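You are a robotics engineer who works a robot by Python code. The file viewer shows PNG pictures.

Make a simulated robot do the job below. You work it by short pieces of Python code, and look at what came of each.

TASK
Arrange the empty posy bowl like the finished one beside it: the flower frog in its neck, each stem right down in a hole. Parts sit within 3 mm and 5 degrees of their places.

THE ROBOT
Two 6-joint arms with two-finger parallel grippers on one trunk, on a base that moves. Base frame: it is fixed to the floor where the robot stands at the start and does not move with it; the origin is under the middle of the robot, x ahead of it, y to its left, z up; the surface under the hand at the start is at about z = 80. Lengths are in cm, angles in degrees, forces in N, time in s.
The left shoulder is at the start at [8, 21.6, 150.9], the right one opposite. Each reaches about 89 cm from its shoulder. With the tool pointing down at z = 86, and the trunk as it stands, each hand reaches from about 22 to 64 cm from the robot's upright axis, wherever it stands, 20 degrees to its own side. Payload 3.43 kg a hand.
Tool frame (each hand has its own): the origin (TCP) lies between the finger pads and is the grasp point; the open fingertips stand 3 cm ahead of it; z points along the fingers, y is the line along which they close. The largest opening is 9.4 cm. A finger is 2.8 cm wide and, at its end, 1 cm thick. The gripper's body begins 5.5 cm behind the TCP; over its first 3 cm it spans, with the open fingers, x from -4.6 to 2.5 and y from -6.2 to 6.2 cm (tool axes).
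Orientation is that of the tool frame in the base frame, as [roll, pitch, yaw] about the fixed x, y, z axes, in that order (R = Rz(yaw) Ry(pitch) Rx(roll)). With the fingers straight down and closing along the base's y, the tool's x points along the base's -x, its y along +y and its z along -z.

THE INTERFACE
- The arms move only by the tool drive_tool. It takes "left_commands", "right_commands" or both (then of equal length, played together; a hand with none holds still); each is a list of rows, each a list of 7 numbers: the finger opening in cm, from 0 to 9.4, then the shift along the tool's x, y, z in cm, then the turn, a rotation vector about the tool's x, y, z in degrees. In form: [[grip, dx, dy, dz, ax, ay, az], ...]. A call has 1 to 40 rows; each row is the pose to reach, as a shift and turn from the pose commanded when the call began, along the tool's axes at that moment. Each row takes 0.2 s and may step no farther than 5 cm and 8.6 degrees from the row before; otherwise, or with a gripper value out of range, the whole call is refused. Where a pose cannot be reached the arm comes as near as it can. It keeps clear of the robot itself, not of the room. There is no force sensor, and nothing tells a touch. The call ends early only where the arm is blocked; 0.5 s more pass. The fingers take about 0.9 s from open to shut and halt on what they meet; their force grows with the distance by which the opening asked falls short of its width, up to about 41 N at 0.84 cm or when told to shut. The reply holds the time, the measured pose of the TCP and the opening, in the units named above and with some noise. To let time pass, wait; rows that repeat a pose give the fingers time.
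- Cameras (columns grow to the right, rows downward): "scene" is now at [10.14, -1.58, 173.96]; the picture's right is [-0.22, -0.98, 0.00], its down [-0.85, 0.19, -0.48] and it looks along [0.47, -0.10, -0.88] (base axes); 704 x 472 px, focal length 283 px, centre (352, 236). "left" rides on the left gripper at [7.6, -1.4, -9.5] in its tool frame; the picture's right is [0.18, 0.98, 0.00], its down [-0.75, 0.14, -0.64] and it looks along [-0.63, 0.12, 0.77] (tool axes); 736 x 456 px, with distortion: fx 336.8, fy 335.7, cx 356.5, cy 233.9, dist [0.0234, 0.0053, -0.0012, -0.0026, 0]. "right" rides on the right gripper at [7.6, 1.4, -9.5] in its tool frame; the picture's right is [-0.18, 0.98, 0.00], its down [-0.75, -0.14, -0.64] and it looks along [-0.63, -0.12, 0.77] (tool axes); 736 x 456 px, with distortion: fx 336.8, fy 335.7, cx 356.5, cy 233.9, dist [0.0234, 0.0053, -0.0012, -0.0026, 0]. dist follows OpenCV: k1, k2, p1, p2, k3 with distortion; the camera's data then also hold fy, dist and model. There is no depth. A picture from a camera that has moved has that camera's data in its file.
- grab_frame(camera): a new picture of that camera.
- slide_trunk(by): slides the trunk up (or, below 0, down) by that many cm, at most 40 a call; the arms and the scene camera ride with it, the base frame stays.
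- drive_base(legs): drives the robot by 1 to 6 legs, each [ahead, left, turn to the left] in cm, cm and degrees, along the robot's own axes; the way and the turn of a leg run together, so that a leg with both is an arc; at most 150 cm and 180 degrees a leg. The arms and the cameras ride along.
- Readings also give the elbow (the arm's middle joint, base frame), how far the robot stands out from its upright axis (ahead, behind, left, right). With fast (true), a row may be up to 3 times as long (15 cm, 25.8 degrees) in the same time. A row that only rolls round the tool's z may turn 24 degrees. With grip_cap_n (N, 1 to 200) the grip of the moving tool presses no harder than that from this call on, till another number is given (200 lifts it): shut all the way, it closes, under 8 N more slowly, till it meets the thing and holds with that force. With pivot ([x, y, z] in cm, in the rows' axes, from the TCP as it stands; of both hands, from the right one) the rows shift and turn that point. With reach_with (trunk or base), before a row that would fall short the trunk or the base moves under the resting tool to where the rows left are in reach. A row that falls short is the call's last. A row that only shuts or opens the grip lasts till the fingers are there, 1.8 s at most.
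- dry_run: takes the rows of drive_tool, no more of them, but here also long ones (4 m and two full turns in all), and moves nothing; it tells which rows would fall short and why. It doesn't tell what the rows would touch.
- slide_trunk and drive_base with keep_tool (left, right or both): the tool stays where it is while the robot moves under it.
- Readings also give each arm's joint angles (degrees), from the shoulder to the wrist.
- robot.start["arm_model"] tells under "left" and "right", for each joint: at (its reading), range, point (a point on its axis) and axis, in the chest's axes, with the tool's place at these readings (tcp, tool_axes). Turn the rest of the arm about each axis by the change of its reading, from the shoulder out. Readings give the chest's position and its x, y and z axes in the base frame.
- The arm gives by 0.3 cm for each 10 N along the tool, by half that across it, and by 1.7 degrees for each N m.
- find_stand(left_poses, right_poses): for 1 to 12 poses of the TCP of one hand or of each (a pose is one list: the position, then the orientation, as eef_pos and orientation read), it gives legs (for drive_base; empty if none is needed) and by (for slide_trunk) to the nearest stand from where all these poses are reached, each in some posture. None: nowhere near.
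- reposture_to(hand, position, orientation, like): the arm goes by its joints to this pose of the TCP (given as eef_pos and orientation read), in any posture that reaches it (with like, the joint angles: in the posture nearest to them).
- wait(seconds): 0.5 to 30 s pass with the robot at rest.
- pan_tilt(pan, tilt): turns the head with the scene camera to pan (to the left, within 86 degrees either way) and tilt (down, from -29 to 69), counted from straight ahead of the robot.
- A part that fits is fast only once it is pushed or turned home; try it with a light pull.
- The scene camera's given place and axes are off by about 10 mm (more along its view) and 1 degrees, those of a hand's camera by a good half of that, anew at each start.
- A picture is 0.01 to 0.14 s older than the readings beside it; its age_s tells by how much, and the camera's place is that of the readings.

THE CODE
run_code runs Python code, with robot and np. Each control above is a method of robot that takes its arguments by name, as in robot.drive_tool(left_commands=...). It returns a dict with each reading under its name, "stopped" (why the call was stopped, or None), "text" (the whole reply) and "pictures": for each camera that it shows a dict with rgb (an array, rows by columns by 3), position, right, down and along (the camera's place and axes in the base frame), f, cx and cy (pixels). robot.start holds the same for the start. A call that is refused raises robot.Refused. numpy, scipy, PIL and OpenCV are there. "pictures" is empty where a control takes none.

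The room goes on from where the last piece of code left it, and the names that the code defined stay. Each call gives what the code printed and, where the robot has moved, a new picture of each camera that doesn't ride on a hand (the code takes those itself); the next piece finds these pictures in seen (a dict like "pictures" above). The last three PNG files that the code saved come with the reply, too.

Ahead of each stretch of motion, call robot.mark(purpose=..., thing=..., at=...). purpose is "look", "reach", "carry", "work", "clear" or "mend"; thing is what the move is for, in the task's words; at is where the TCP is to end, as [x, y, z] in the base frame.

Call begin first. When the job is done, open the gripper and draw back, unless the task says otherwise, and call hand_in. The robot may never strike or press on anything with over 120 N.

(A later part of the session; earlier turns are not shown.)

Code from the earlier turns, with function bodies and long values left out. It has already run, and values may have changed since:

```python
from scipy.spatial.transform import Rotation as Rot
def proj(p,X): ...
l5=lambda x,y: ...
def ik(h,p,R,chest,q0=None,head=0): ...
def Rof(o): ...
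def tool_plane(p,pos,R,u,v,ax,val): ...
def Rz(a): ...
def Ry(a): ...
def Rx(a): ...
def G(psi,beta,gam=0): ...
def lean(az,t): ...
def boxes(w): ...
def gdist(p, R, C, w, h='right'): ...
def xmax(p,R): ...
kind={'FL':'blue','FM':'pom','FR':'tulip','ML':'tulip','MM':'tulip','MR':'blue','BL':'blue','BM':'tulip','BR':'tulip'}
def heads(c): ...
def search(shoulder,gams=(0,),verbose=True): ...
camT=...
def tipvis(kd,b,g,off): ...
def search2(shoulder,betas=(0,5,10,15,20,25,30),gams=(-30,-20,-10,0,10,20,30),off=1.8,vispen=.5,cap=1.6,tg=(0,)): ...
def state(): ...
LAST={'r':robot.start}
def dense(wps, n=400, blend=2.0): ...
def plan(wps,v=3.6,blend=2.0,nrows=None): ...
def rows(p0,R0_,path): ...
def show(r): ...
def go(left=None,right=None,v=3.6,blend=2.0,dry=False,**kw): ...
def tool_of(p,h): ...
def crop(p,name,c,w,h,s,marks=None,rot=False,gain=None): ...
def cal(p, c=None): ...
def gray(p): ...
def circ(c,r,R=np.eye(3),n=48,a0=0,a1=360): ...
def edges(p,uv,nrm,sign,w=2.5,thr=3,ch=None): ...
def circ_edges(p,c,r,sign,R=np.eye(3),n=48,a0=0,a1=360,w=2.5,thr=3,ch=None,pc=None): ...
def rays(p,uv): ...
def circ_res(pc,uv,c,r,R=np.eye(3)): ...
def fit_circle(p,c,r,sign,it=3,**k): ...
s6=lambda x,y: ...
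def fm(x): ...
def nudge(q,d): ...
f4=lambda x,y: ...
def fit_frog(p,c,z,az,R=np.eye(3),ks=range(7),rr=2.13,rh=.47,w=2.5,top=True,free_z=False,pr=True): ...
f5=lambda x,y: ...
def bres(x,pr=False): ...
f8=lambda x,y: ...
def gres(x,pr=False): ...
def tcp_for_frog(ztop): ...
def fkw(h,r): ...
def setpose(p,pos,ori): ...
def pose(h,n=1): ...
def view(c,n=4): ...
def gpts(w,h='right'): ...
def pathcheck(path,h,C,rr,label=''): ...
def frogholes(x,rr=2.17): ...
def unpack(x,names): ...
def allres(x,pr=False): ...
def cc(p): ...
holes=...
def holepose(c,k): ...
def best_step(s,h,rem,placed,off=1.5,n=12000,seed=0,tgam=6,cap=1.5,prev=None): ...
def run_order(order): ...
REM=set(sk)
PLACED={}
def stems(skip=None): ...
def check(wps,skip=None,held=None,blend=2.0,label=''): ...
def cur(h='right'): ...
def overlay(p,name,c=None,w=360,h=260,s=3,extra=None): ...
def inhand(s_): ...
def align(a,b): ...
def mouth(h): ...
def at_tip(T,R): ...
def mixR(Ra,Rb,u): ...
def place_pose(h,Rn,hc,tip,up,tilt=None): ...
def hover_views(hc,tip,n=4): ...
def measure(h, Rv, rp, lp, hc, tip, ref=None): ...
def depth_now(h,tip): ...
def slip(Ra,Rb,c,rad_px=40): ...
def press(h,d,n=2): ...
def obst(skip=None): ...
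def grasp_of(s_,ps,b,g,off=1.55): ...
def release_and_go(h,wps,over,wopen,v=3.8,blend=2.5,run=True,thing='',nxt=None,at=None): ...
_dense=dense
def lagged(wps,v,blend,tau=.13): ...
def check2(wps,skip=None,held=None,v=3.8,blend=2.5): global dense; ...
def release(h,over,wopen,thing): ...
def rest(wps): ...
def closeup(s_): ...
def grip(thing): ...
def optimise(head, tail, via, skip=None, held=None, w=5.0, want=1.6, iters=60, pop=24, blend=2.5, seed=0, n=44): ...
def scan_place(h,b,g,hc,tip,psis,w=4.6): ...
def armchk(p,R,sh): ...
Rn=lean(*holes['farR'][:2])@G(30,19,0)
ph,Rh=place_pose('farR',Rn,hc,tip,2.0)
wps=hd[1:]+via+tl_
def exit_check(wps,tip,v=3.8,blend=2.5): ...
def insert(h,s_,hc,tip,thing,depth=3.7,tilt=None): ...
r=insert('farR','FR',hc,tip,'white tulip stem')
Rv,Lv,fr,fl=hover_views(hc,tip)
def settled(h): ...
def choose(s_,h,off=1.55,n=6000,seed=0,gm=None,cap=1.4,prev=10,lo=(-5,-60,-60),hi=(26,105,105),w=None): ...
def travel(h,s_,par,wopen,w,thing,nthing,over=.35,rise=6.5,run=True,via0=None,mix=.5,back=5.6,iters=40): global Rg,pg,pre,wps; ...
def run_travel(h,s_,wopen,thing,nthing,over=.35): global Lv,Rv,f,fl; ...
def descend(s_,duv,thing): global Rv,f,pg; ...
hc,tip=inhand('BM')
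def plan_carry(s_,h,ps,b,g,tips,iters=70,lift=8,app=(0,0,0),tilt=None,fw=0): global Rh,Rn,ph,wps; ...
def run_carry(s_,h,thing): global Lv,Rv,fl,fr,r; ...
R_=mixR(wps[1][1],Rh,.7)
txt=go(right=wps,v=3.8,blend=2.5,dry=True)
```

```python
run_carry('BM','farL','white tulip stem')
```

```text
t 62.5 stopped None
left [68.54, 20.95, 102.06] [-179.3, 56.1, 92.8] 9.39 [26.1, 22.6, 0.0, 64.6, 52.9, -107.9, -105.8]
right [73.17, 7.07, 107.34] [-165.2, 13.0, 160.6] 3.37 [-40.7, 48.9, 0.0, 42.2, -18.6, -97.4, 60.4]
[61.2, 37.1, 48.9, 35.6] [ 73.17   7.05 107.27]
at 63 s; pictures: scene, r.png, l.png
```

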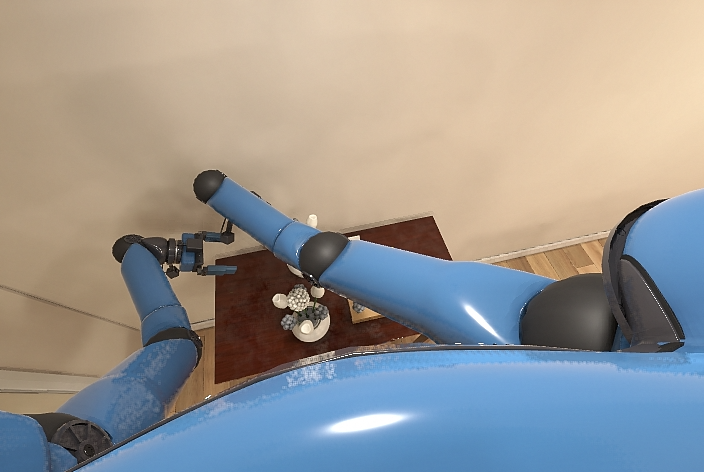

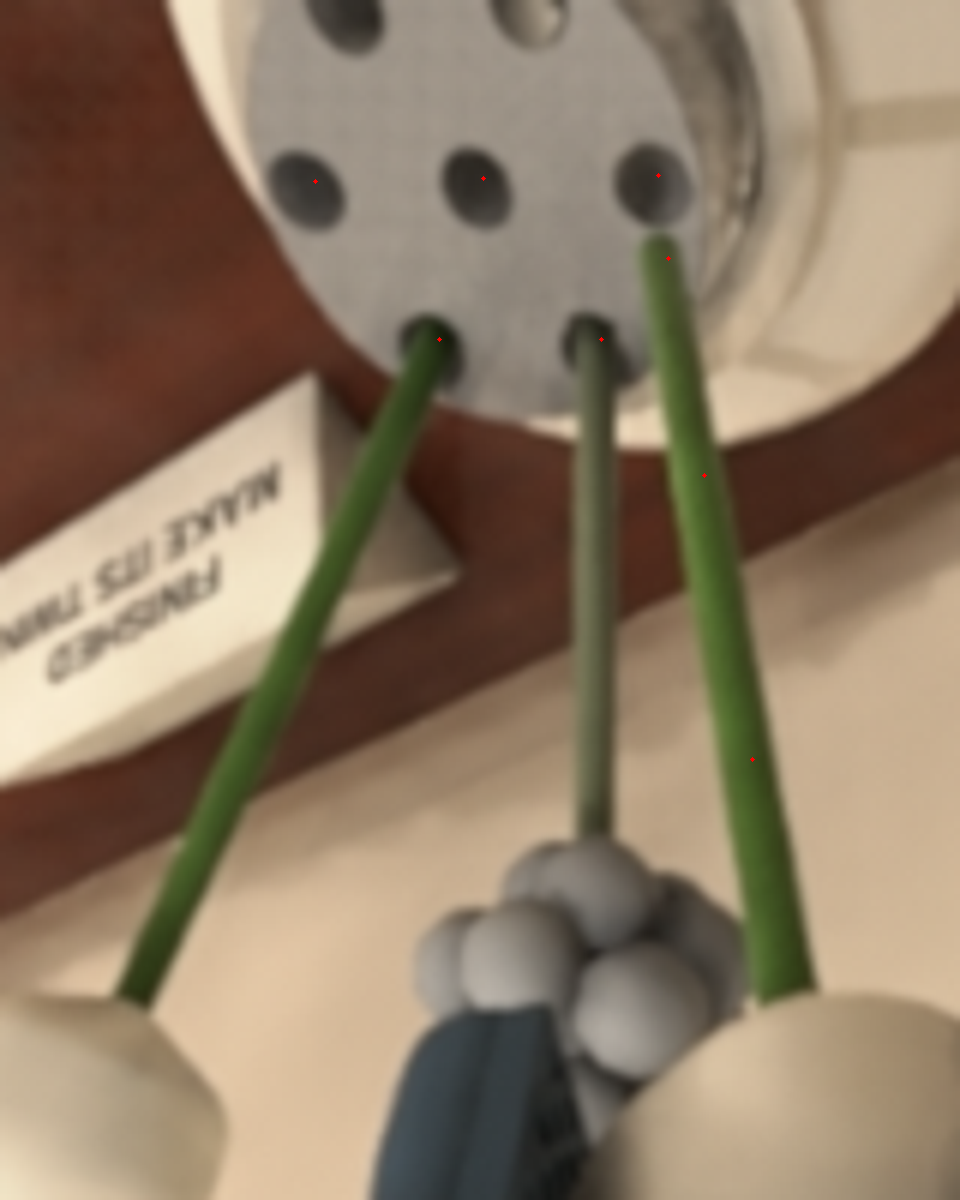

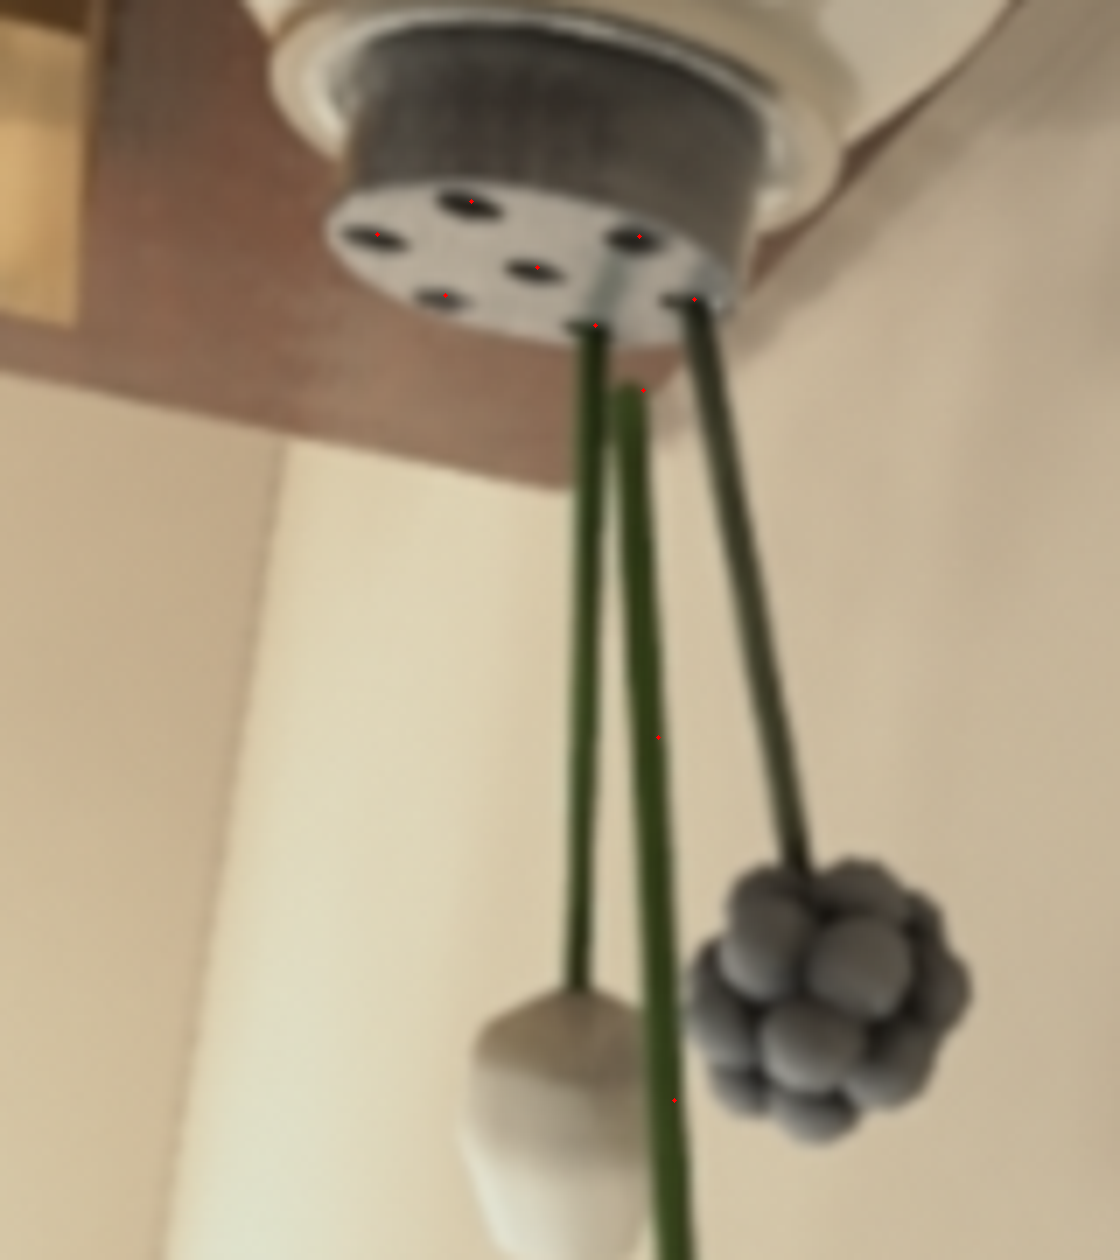

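```python
hc,tip=measure('farL',Rv,(fr(659,252),fr(789,990),fr(654,186)),(fl(629,397),fl(674,1255),fl(635,240)),hc,tip)
Rin,Lin=Rv,Lv
r=insert('farL','BM',hc,tip,'white tulip stem')
Rv,Lv,fr,fl=hover_views(hc,tip);print('slip',slip(Rin,Rv,proj(camT,hc)[0]+[0,-30],28),'bowl',slip(Lin,Lv,fl(540,120),24))
```

```text
shift [ 0.63 -1.85]
  shift [ 0.53 -0.56]
tip [71.1   2.45 91.99] gap [0.03 0.03] cond 0.75 len 15.25 tip in hand [ 3.86 -1.09 15.66] was [ 3.64 -1.07 15.59] head [-0.09  0.07  0.97] was [-0.18  0.    0.99]
 hand: [('new far', 1.02, 79), ('new farR', 4.62, 79)] xmax 78.7 D 66.7 wp 97.3 0 len 5.7
   flower: [('new far', 2.07, 79), ('new farR', 6.43, 79)] stem new far 1.58 28 tip over bowl -3.51 79
t 64.4 stopped None
left [68.47, 20.97, 102.09] [-179.3, 56.1, 92.8] 9.39 [26.1, 22.6, 0.0, 64.6, 52.9, -107.9, -105.9]
right [72.46, 5.59, 102.2] [-165.3, 13.7, 160.6] 3.37 [-40.1, 46.4, 0.0, 37.5, -19.0, -90.2, 62.2]
[60.6, 37.1, 49.0, 35.6] [[1.0, -0.0007, 0.0005], [0.0007, 1.0, -0.0002], [-0.0005, 0.0002, 1.0]] depth (np.float64(-3.44), array([ 0.06,  0.07, -0.03]))
slip (array([-0.45, -0.35]), 0.75) bowl (array([ 0.65, -0.15]), 0.97)
at 64 s; pictures: scene, r.png, l.png
```

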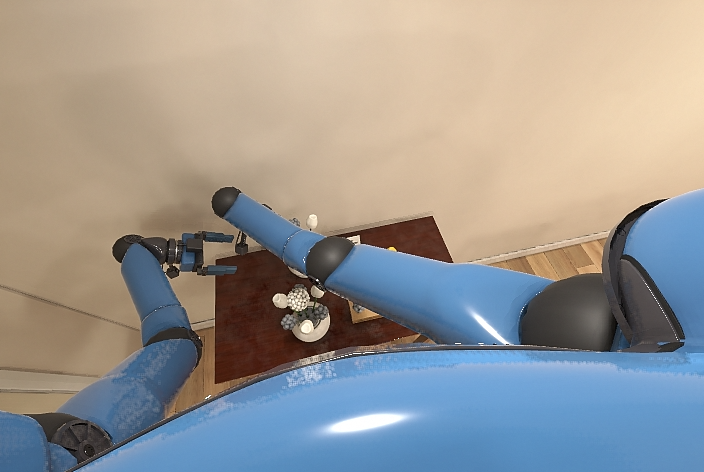

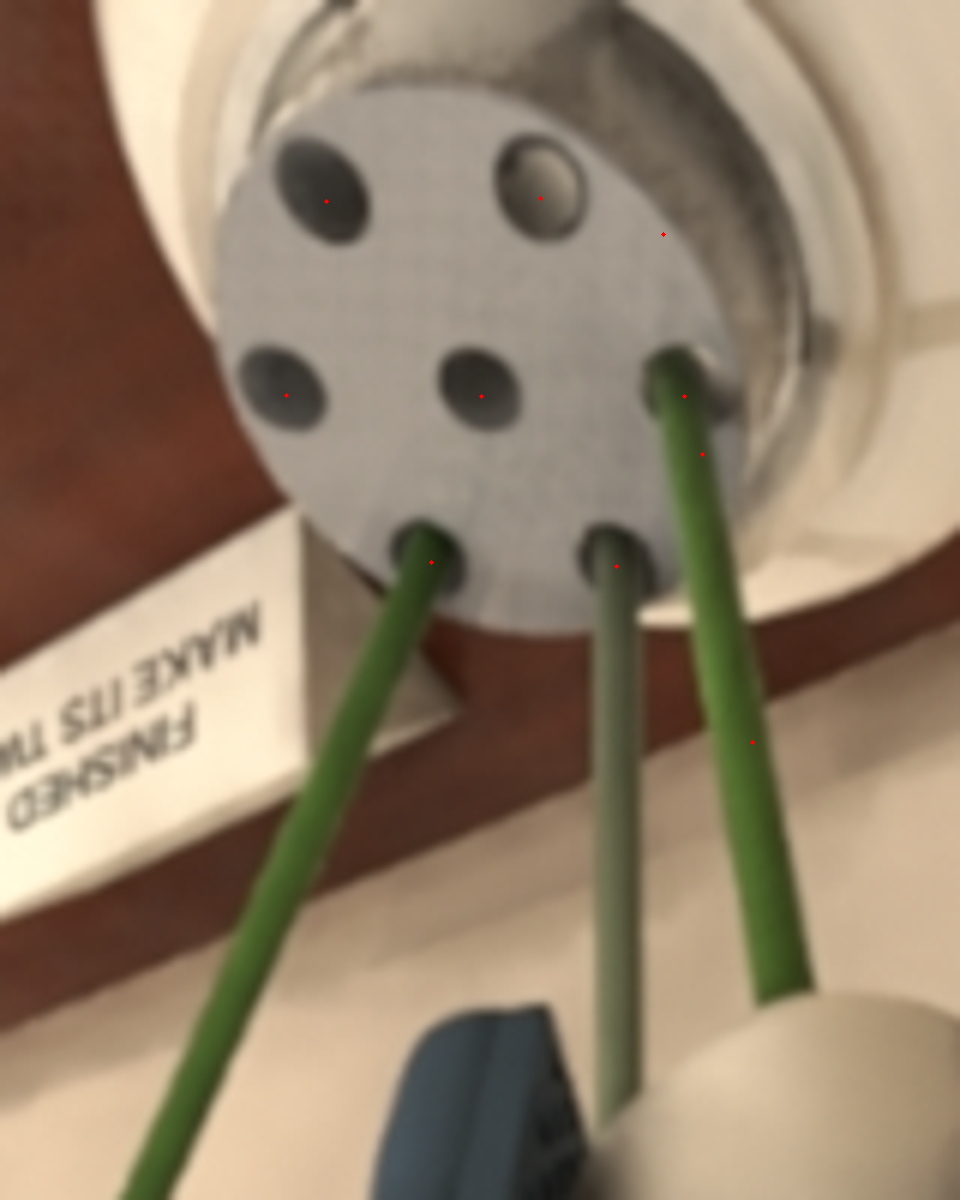

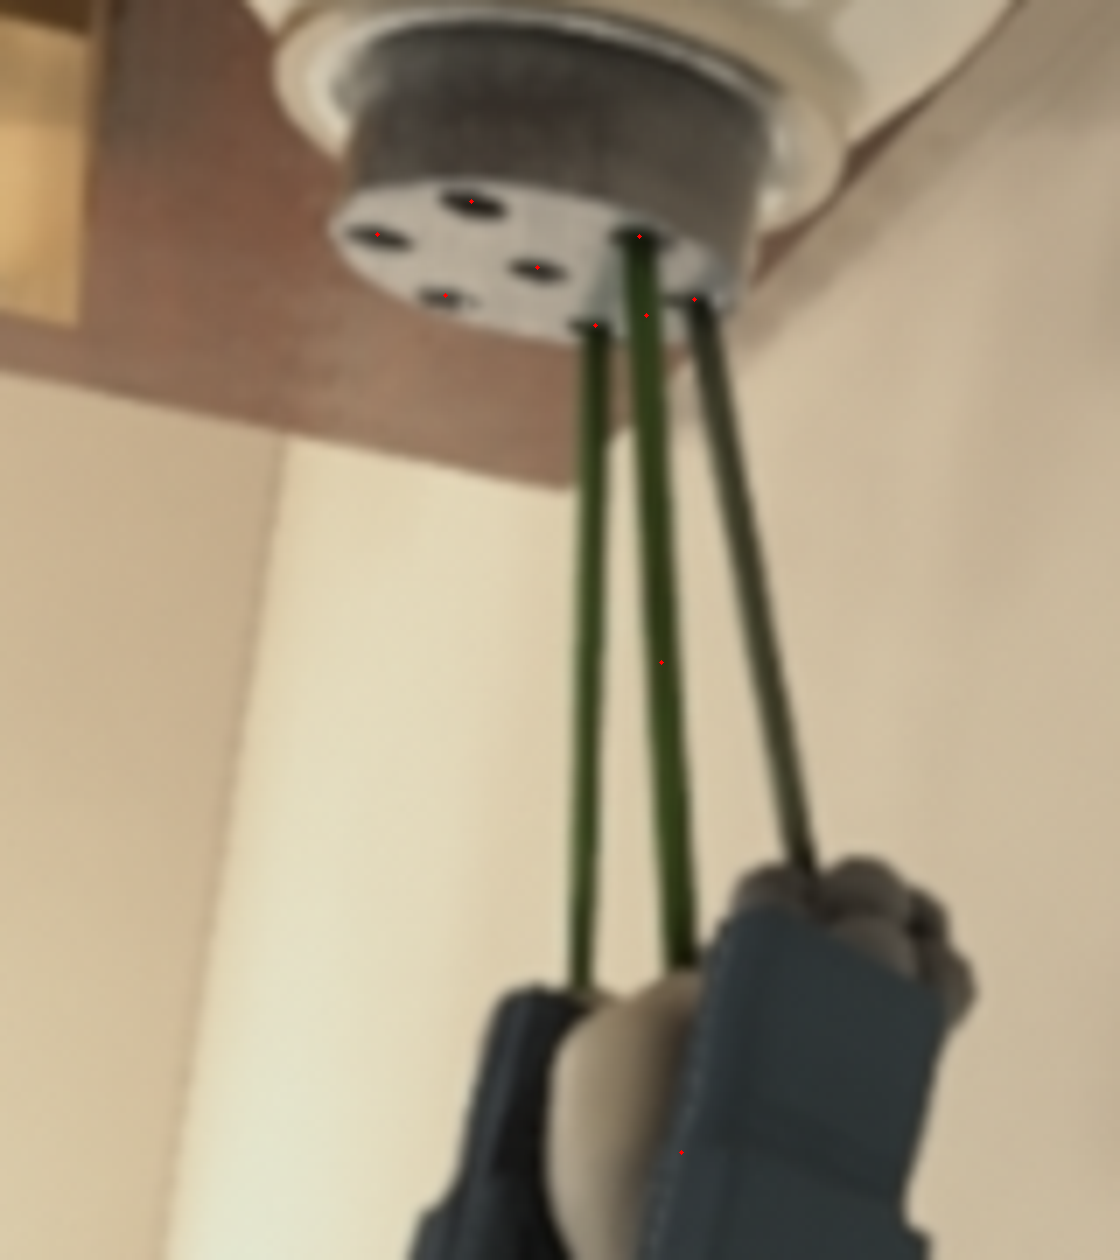

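```python
PLACED['farL']=settled('farL')
par=choose('BL','nearL',prev=-23,cap=2.0,gm=8)
PLACED['farL']=pose('right')[0]+pose('right')[1]@hc
w=5.3;travel('farL','BL',par,4.7,w,'','',back=5.2)
```

```text
BL nearL (array([ 5., -0., -7., -0.]), np.float64(2.85), np.float64(2.5), np.float64(90.0))
descent hand: [('ML', 3.08, 79), ('MM', 3.13, 79)] xmax 65.1 D 51.3 wp 102.5 0 len 5.2
cost 62.5 [array([ 69.2,   2.8, 110.7])]
ideal hand: [('new farL', 0.41, 0), ('new farL^', 0.55, 0)] xmax 77.9 D 66.8 wp 110.0 41 len 35.7
lag   hand: [('new farL', 0.41, 0), ('new farL^', 0.54, 13)] xmax 77.9 D 66.8 wp 109.9 34 len 2.8
every row is in reach
at 64 s; pictures: scene
```

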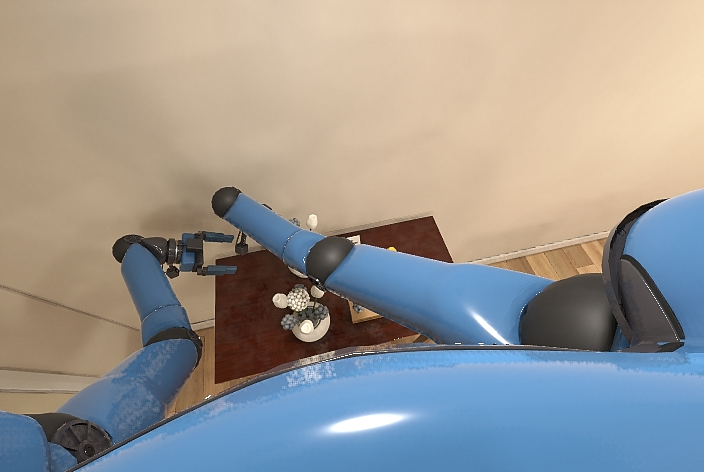

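```python
PLACED['farL']=settled('farL')
run_travel('farL','BL',4.7,'white tulip stem','blue flower stem',over=.3)
```

```text
t 65.4 stopped None
left [68.54, 20.95, 102.06] [-179.3, 56.1, 92.8] 9.39 [26.1, 22.6, 0.0, 64.6, 52.9, -107.9, -105.8]
right [72.49, 5.59, 102.19] [-165.2, 13.6, 160.7] 4.69 [-40.1, 46.3, 0.0, 37.8, -19.1, -90.4, 62.2]
t 68.2 stopped None
left [68.55, 20.97, 102.04] [-179.3, 56.1, 92.8] 9.39 [26.1, 22.6, 0.0, 64.6, 52.9, -107.9, -105.8]
right [60.11, -14.14, 99.95] [179.7, 4.8, 172.8] 5.27 [-20.2, 2.4, 0.0, 104.4, -2.0, -102.4, 26.8]
[ 60.13 -13.96 100.04] [ 60.11 -14.14  99.95]
at 68 s; pictures: scene, r.png, l.png
```

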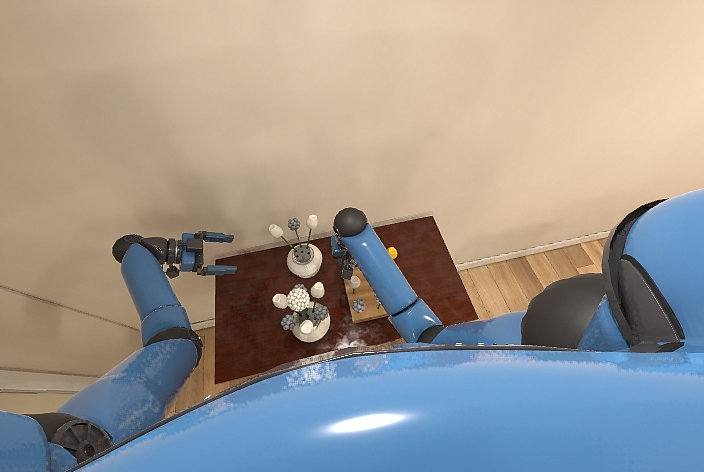

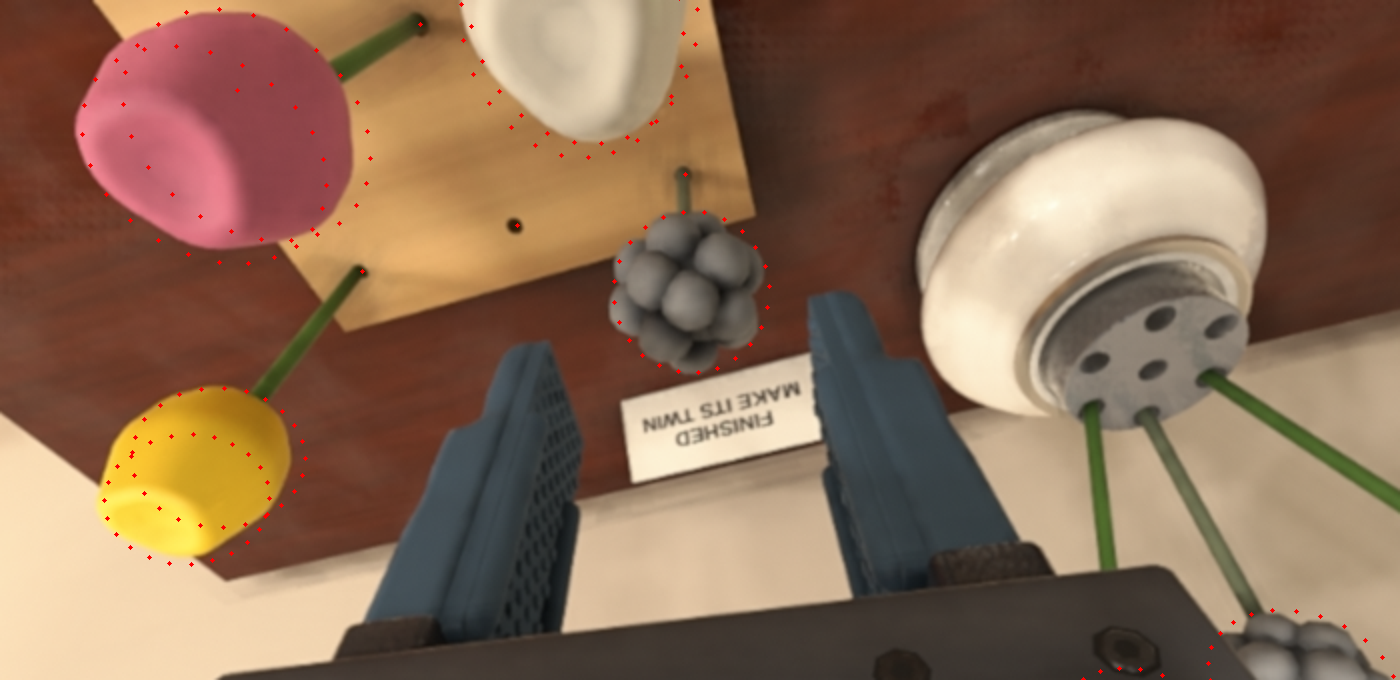

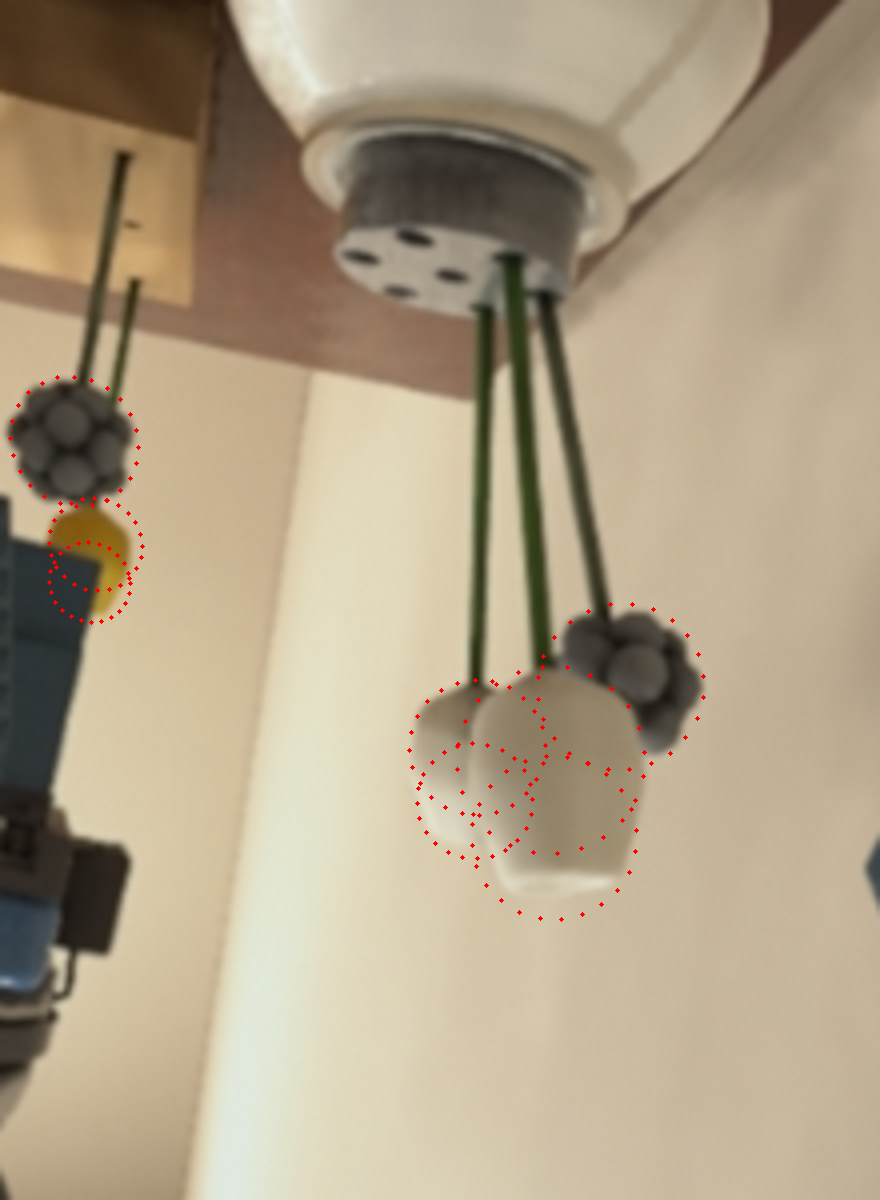

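```python
descend('BL',(-1,0),'blue flower stem')
```

```text
hand: [('MM', 3.09, 79), ('ML', 3.09, 79)] xmax 65.0 D 51.2 wp 102.4 0 len 5.1
t 69.6 stopped None
left [68.53, 20.95, 102.06] [-179.3, 56.1, 92.8] 9.39 [26.1, 22.6, 0.0, 64.6, 52.9, -107.9, -105.8]
right [60.33, -13.99, 94.86] [180.0, 5.2, 173.3] 5.27 [-20.4, 1.9, 0.0, 95.8, -2.3, -93.0, 26.9]
[ 60.34 -14.04  94.85] [ 60.33 -13.99  94.86]
at 70 s; pictures: scene, r.png
```

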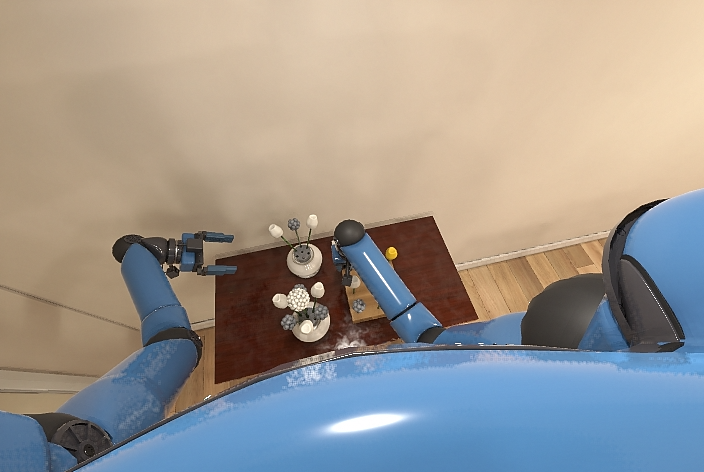

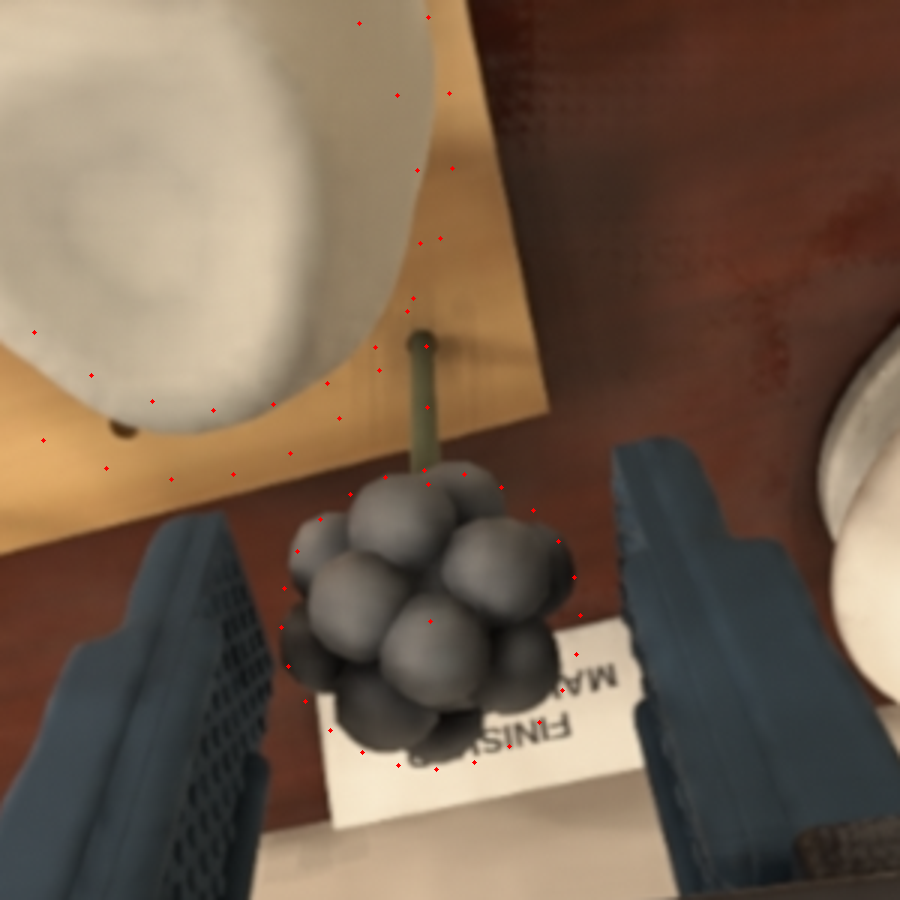

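```python
grip('blue flower stem')
Rg0,f=closeup('BL')
hc,tip=inhand('BL');print(hc,tip);p0,R0_,_=pose('right')
scan_place('nearL',5,0,hc,tip,range(-30,41,10),w=5.1)
plan_carry('BL','nearL',0,5,0,[(65.5,-4,94.5)],app=(-.3,-.5,0),iters=50)
```

```text
t 71.6 stopped None
left [68.54, 20.95, 102.06] [-179.3, 56.1, 92.8] 9.39 [26.1, 22.6, 0.0, 64.6, 52.9, -107.9, -105.8]
right [60.31, -13.98, 94.83] [-179.9, 5.2, 173.3] 3.81 [-20.5, 1.9, 0.0, 95.8, -2.3, -93.0, 26.9]
[-0.03 -0.05  1.53] [ 0.52  0.07 14.22]
-30 clear 1.05 new farL xmax [72.3 72.  71.7 71.4] D 62.3 wp 104.4
-20 clear 1.61 new farL xmax [71.8 71.5 71.3 70.9] D 62.1 wp 104.2
-10 clear 2.09 new farL xmax [71.2 70.8 70.6 70.2] D 61.9 wp 104.0
0 clear 2.61 new farL xmax [70.3 70.  69.8 69.4] D 61.8 wp 103.8
10 clear 2.89 new farL xmax [70.9 70.6 70.3 70. ] D 61.6 wp 103.7
20 clear 2.38 new farL xmax [71.6 71.3 71.  70.6] D 61.5 wp 103.6
30 clear 1.9 new farL xmax [72.1 71.8 71.5 71.2] D 61.4 wp 103.5
40 clear 1.43 new farL xmax [72.4 72.1 71.8 71.5] D 61.3 wp 103.5
cost 89.4 [array([ 62.3,  -0.7, 110.7])]
ideal hand: [('ML', 2.83, 0), ('ML^', 3.0, 0)] xmax 69.4 D 59.7 wp 109.4 56 len 53.7
   flower: [('ML', 2.72, 3), ('ML^', 3.04, 5)] stem new farL 2.15 79 tip over bowl 0.63 0
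lag   hand: [('ML', 2.83, 0), ('ML^', 3.0, 0)] xmax 69.4 D 59.6 wp 109.4 61 len 3.8
   flower: [('ML', 2.72, 9), ('ML^', 3.04, 12)] stem new farL 2.17 94 tip over bowl 0.63 0
every row is in reach exit [np.float64(0.03), np.float64(0.07)]
[array([ 61.1, -14. ,  88.6]), array([65.6,  0.9, 97. ]), array([68. ,  2.1, 93.5]), array([68.6,  2.2, 92. ])]
[array([ 0.09, -0.01, -1.  ]), array([ 0.25,  0.09, -0.96]), array([ 0.22, -0.27, -0.94]), array([ 0.22, -0.27, -0.94])]
to left hand 8.5
at 72 s; pictures: scene, r.png
```

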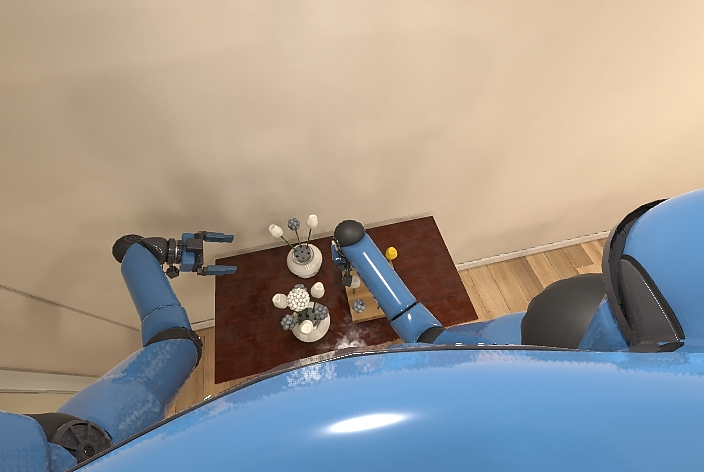

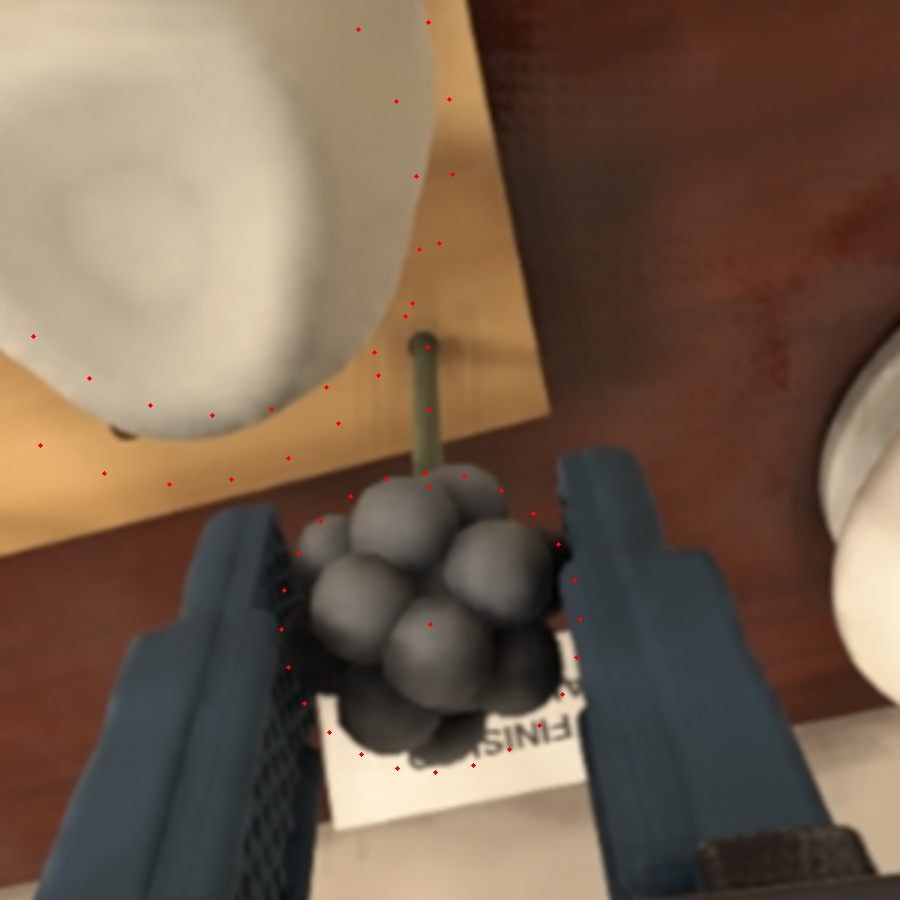

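```python
wps[1]=at_tip([65,-5,94.3],Ry(-4)@mixR(R0_,Rh,.55));check2([cur()]+wps,'BL',(hc,tip,2.0));print(go(right=wps,v=3.8,blend=2.5,dry=True),exit_check([cur()]+wps,tip))
```

```text
ideal hand: [('ML', 2.83, 0), ('ML^', 3.0, 0)] xmax 69.4 D 59.7 wp 111.0 51 len 31.4
   flower: [('ML', 2.72, 5), ('ML^', 3.04, 9)] stem new farL 2.15 79 tip over bowl 0.63 0
lag   hand: [('ML', 2.83, 0), ('ML^', 3.0, 0)] xmax 69.4 D 59.6 wp 110.8 36 len 2.6
   flower: [('ML', 2.72, 9), ('ML^', 3.05, 12)] stem new farL 2.17 64 tip over bowl 0.63 0
every row is in reach [np.float64(0.02), np.float64(0.05)]
at 72 s; pictures: scene
```

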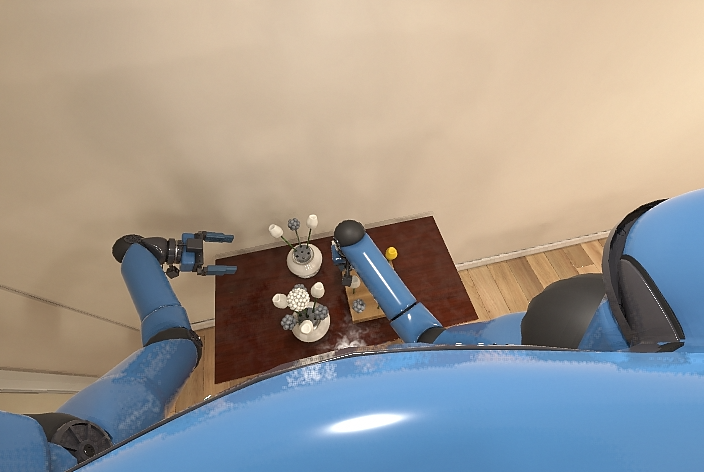

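```python
run_carry('BL','nearL','blue flower stem')
```

```text
t 74.3 stopped None
left [68.54, 20.92, 102.06] [-179.3, 56.1, 92.8] 9.39 [26.1, 22.6, 0.0, 64.6, 52.9, -107.9, -105.8]
right [66.09, 6.13, 105.65] [-163.8, 12.3, -178.0] 3.81 [-45.4, 31.2, 0.0, 71.0, -20.7, -103.9, 40.4]
[58.8, 37.1, 48.9, 35.6] [ 65.98   6.07 105.49]
at 74 s; pictures: scene, r.png, l.png
```

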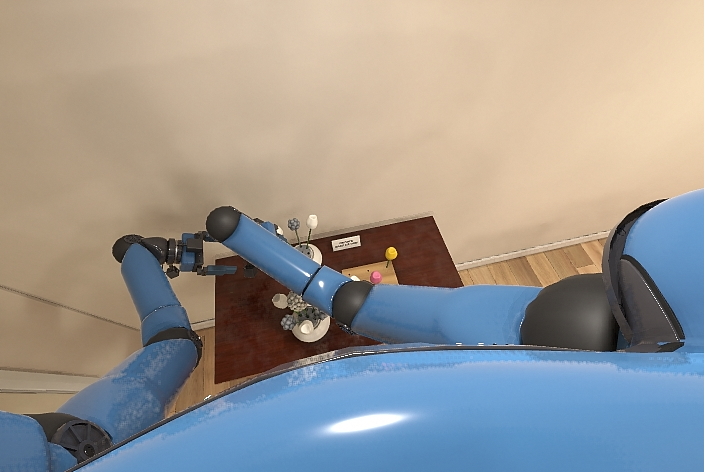

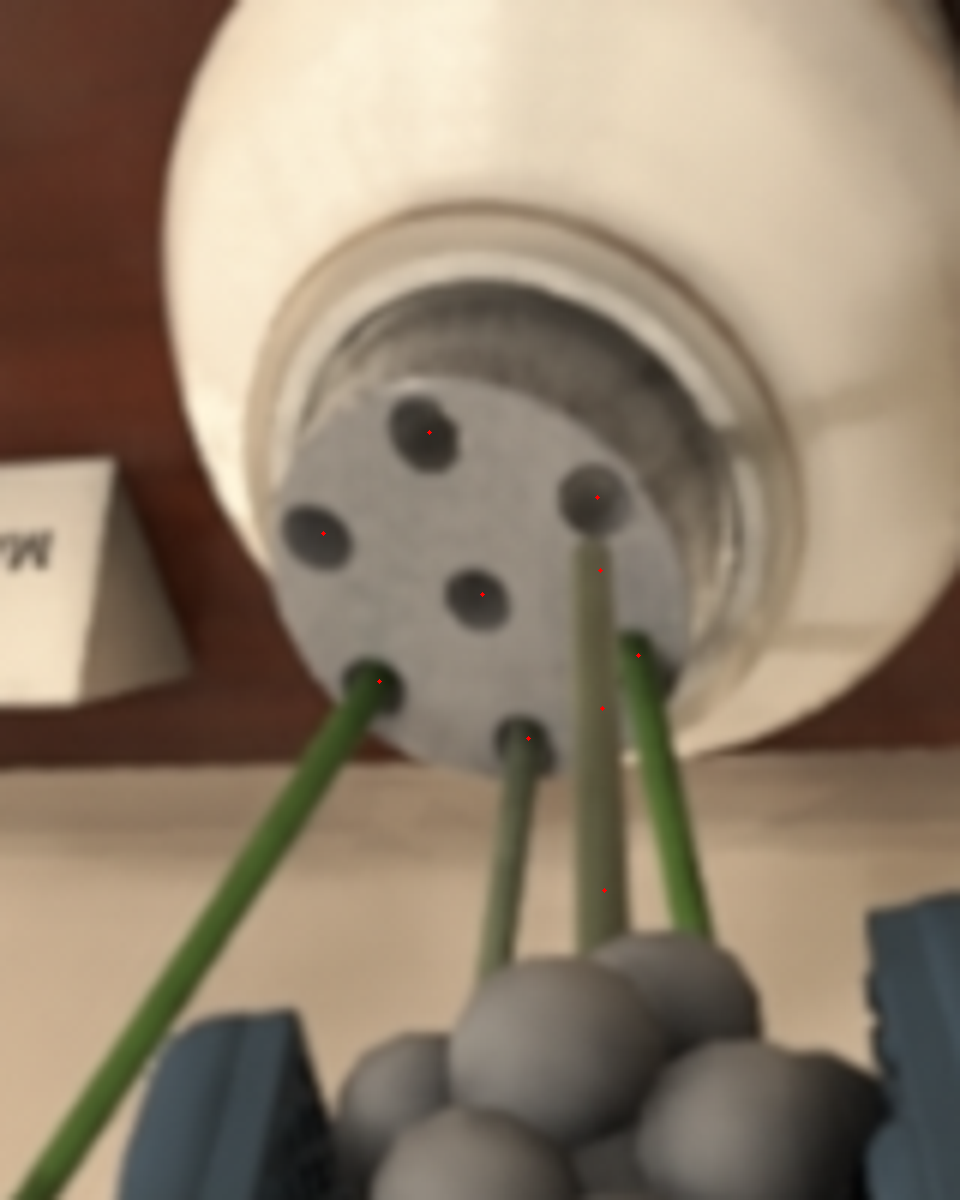

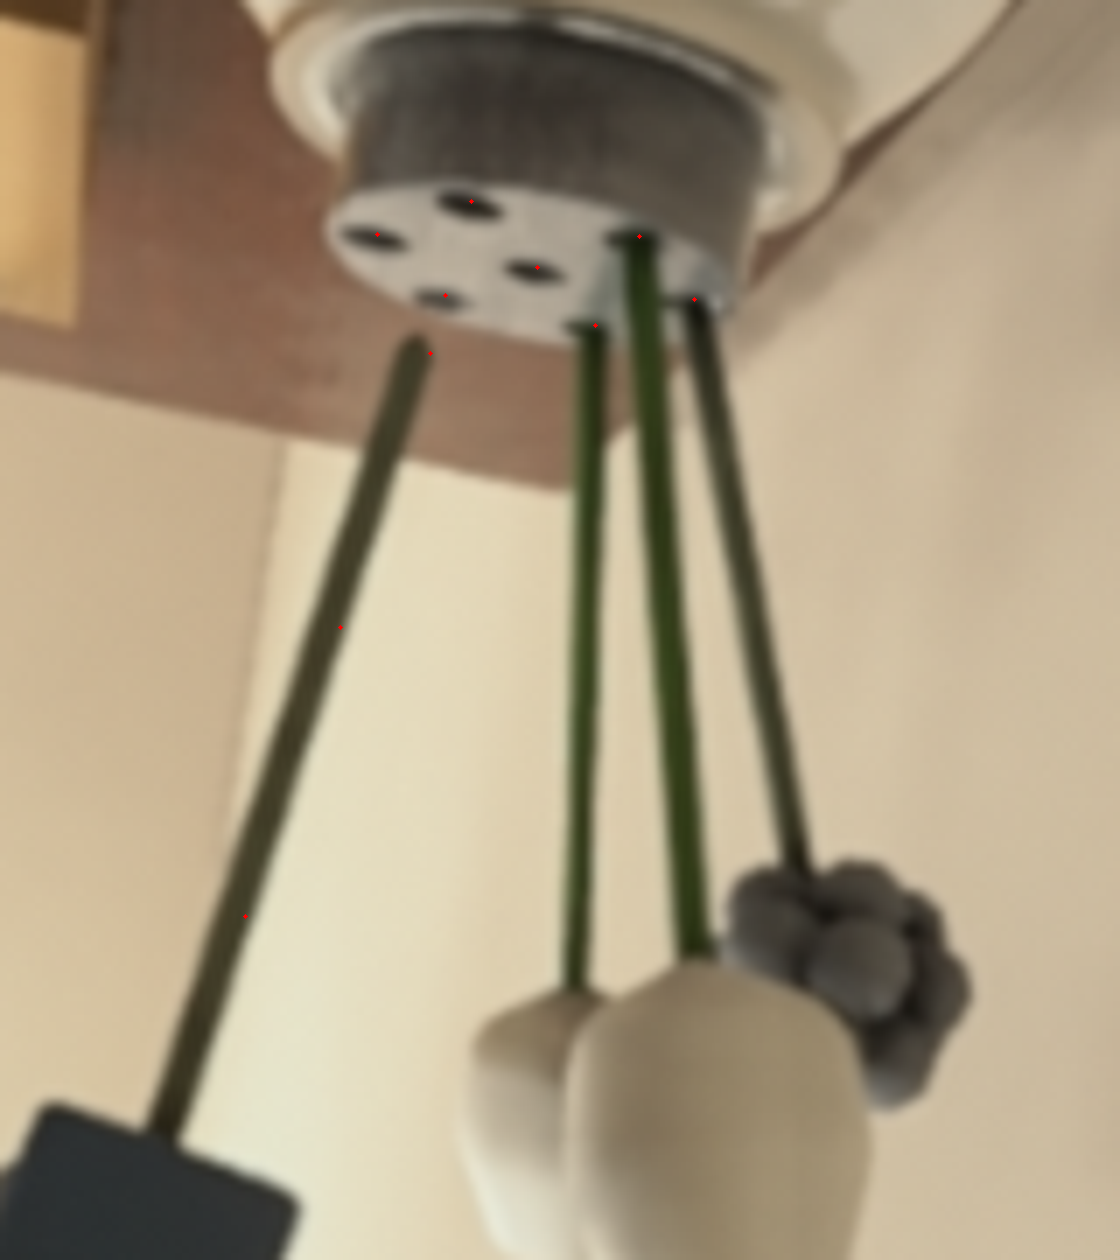

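```python
hc,tip=measure('nearL',Rv,(fr(592,553),fr(603,930),fr(594,498)),(fl(415,350),fl(163,1128),fl(469,205)),hc,tip)
Rin,Lin=Rv,Lv
r=insert('nearL','BL',hc,tip,'blue flower stem')
Rv,Lv,fr,fl=hover_views(hc,tip);print('slip',slip(Rin,Rv,proj(camT,hc)[0],28),'bowl',slip(Lin,Lv,fl(540,120),24))
```

```text
shift [ 0.44 -0.1 ]
  shift [ 0.25 -0.54]
tip [68.49  2.22 91.93] gap [0.01 0.01] cond 0.99 len 12.94 tip in hand [ 0.72  0.04 14.45] was [ 0.52  0.07 14.22] head [0.07 0.   1.53] was [-0.03 -0.05  1.53]
 hand: [('new farL', 2.31, 79), ('new farL^', 3.01, 62)] xmax 70.4 D 61.6 wp 104.0 0 len 5.6
   flower: [('new farL', 1.98, 61), ('new farL^', 2.73, 40)] stem new farL 1.58 58 tip over bowl -3.51 79
t 76.2 stopped None
left [68.44, 20.99, 102.08] [-179.5, 56.1, 92.8] 9.39 [26.1, 22.6, 0.0, 64.6, 52.9, -107.9, -105.9]
right [67.04, 4.7, 100.61] [-164.0, 13.0, -178.1] 3.81 [-43.6, 29.9, 0.0, 63.9, -20.5, -94.9, 41.9]
[58.7, 37.1, 48.9, 35.6] [[1.0, -0.0008, 0.0008], [0.0008, 1.0, -0.0001], [-0.0008, 0.0001, 1.0]] depth (np.float64(-3.42), array([0.1 , 0.03, 0.01]))
slip (array([0.25, 0.45]), 1.0) bowl (array([ 1.15, -0.25]), 0.89)
at 76 s; pictures: scene, r.png, l.png
```

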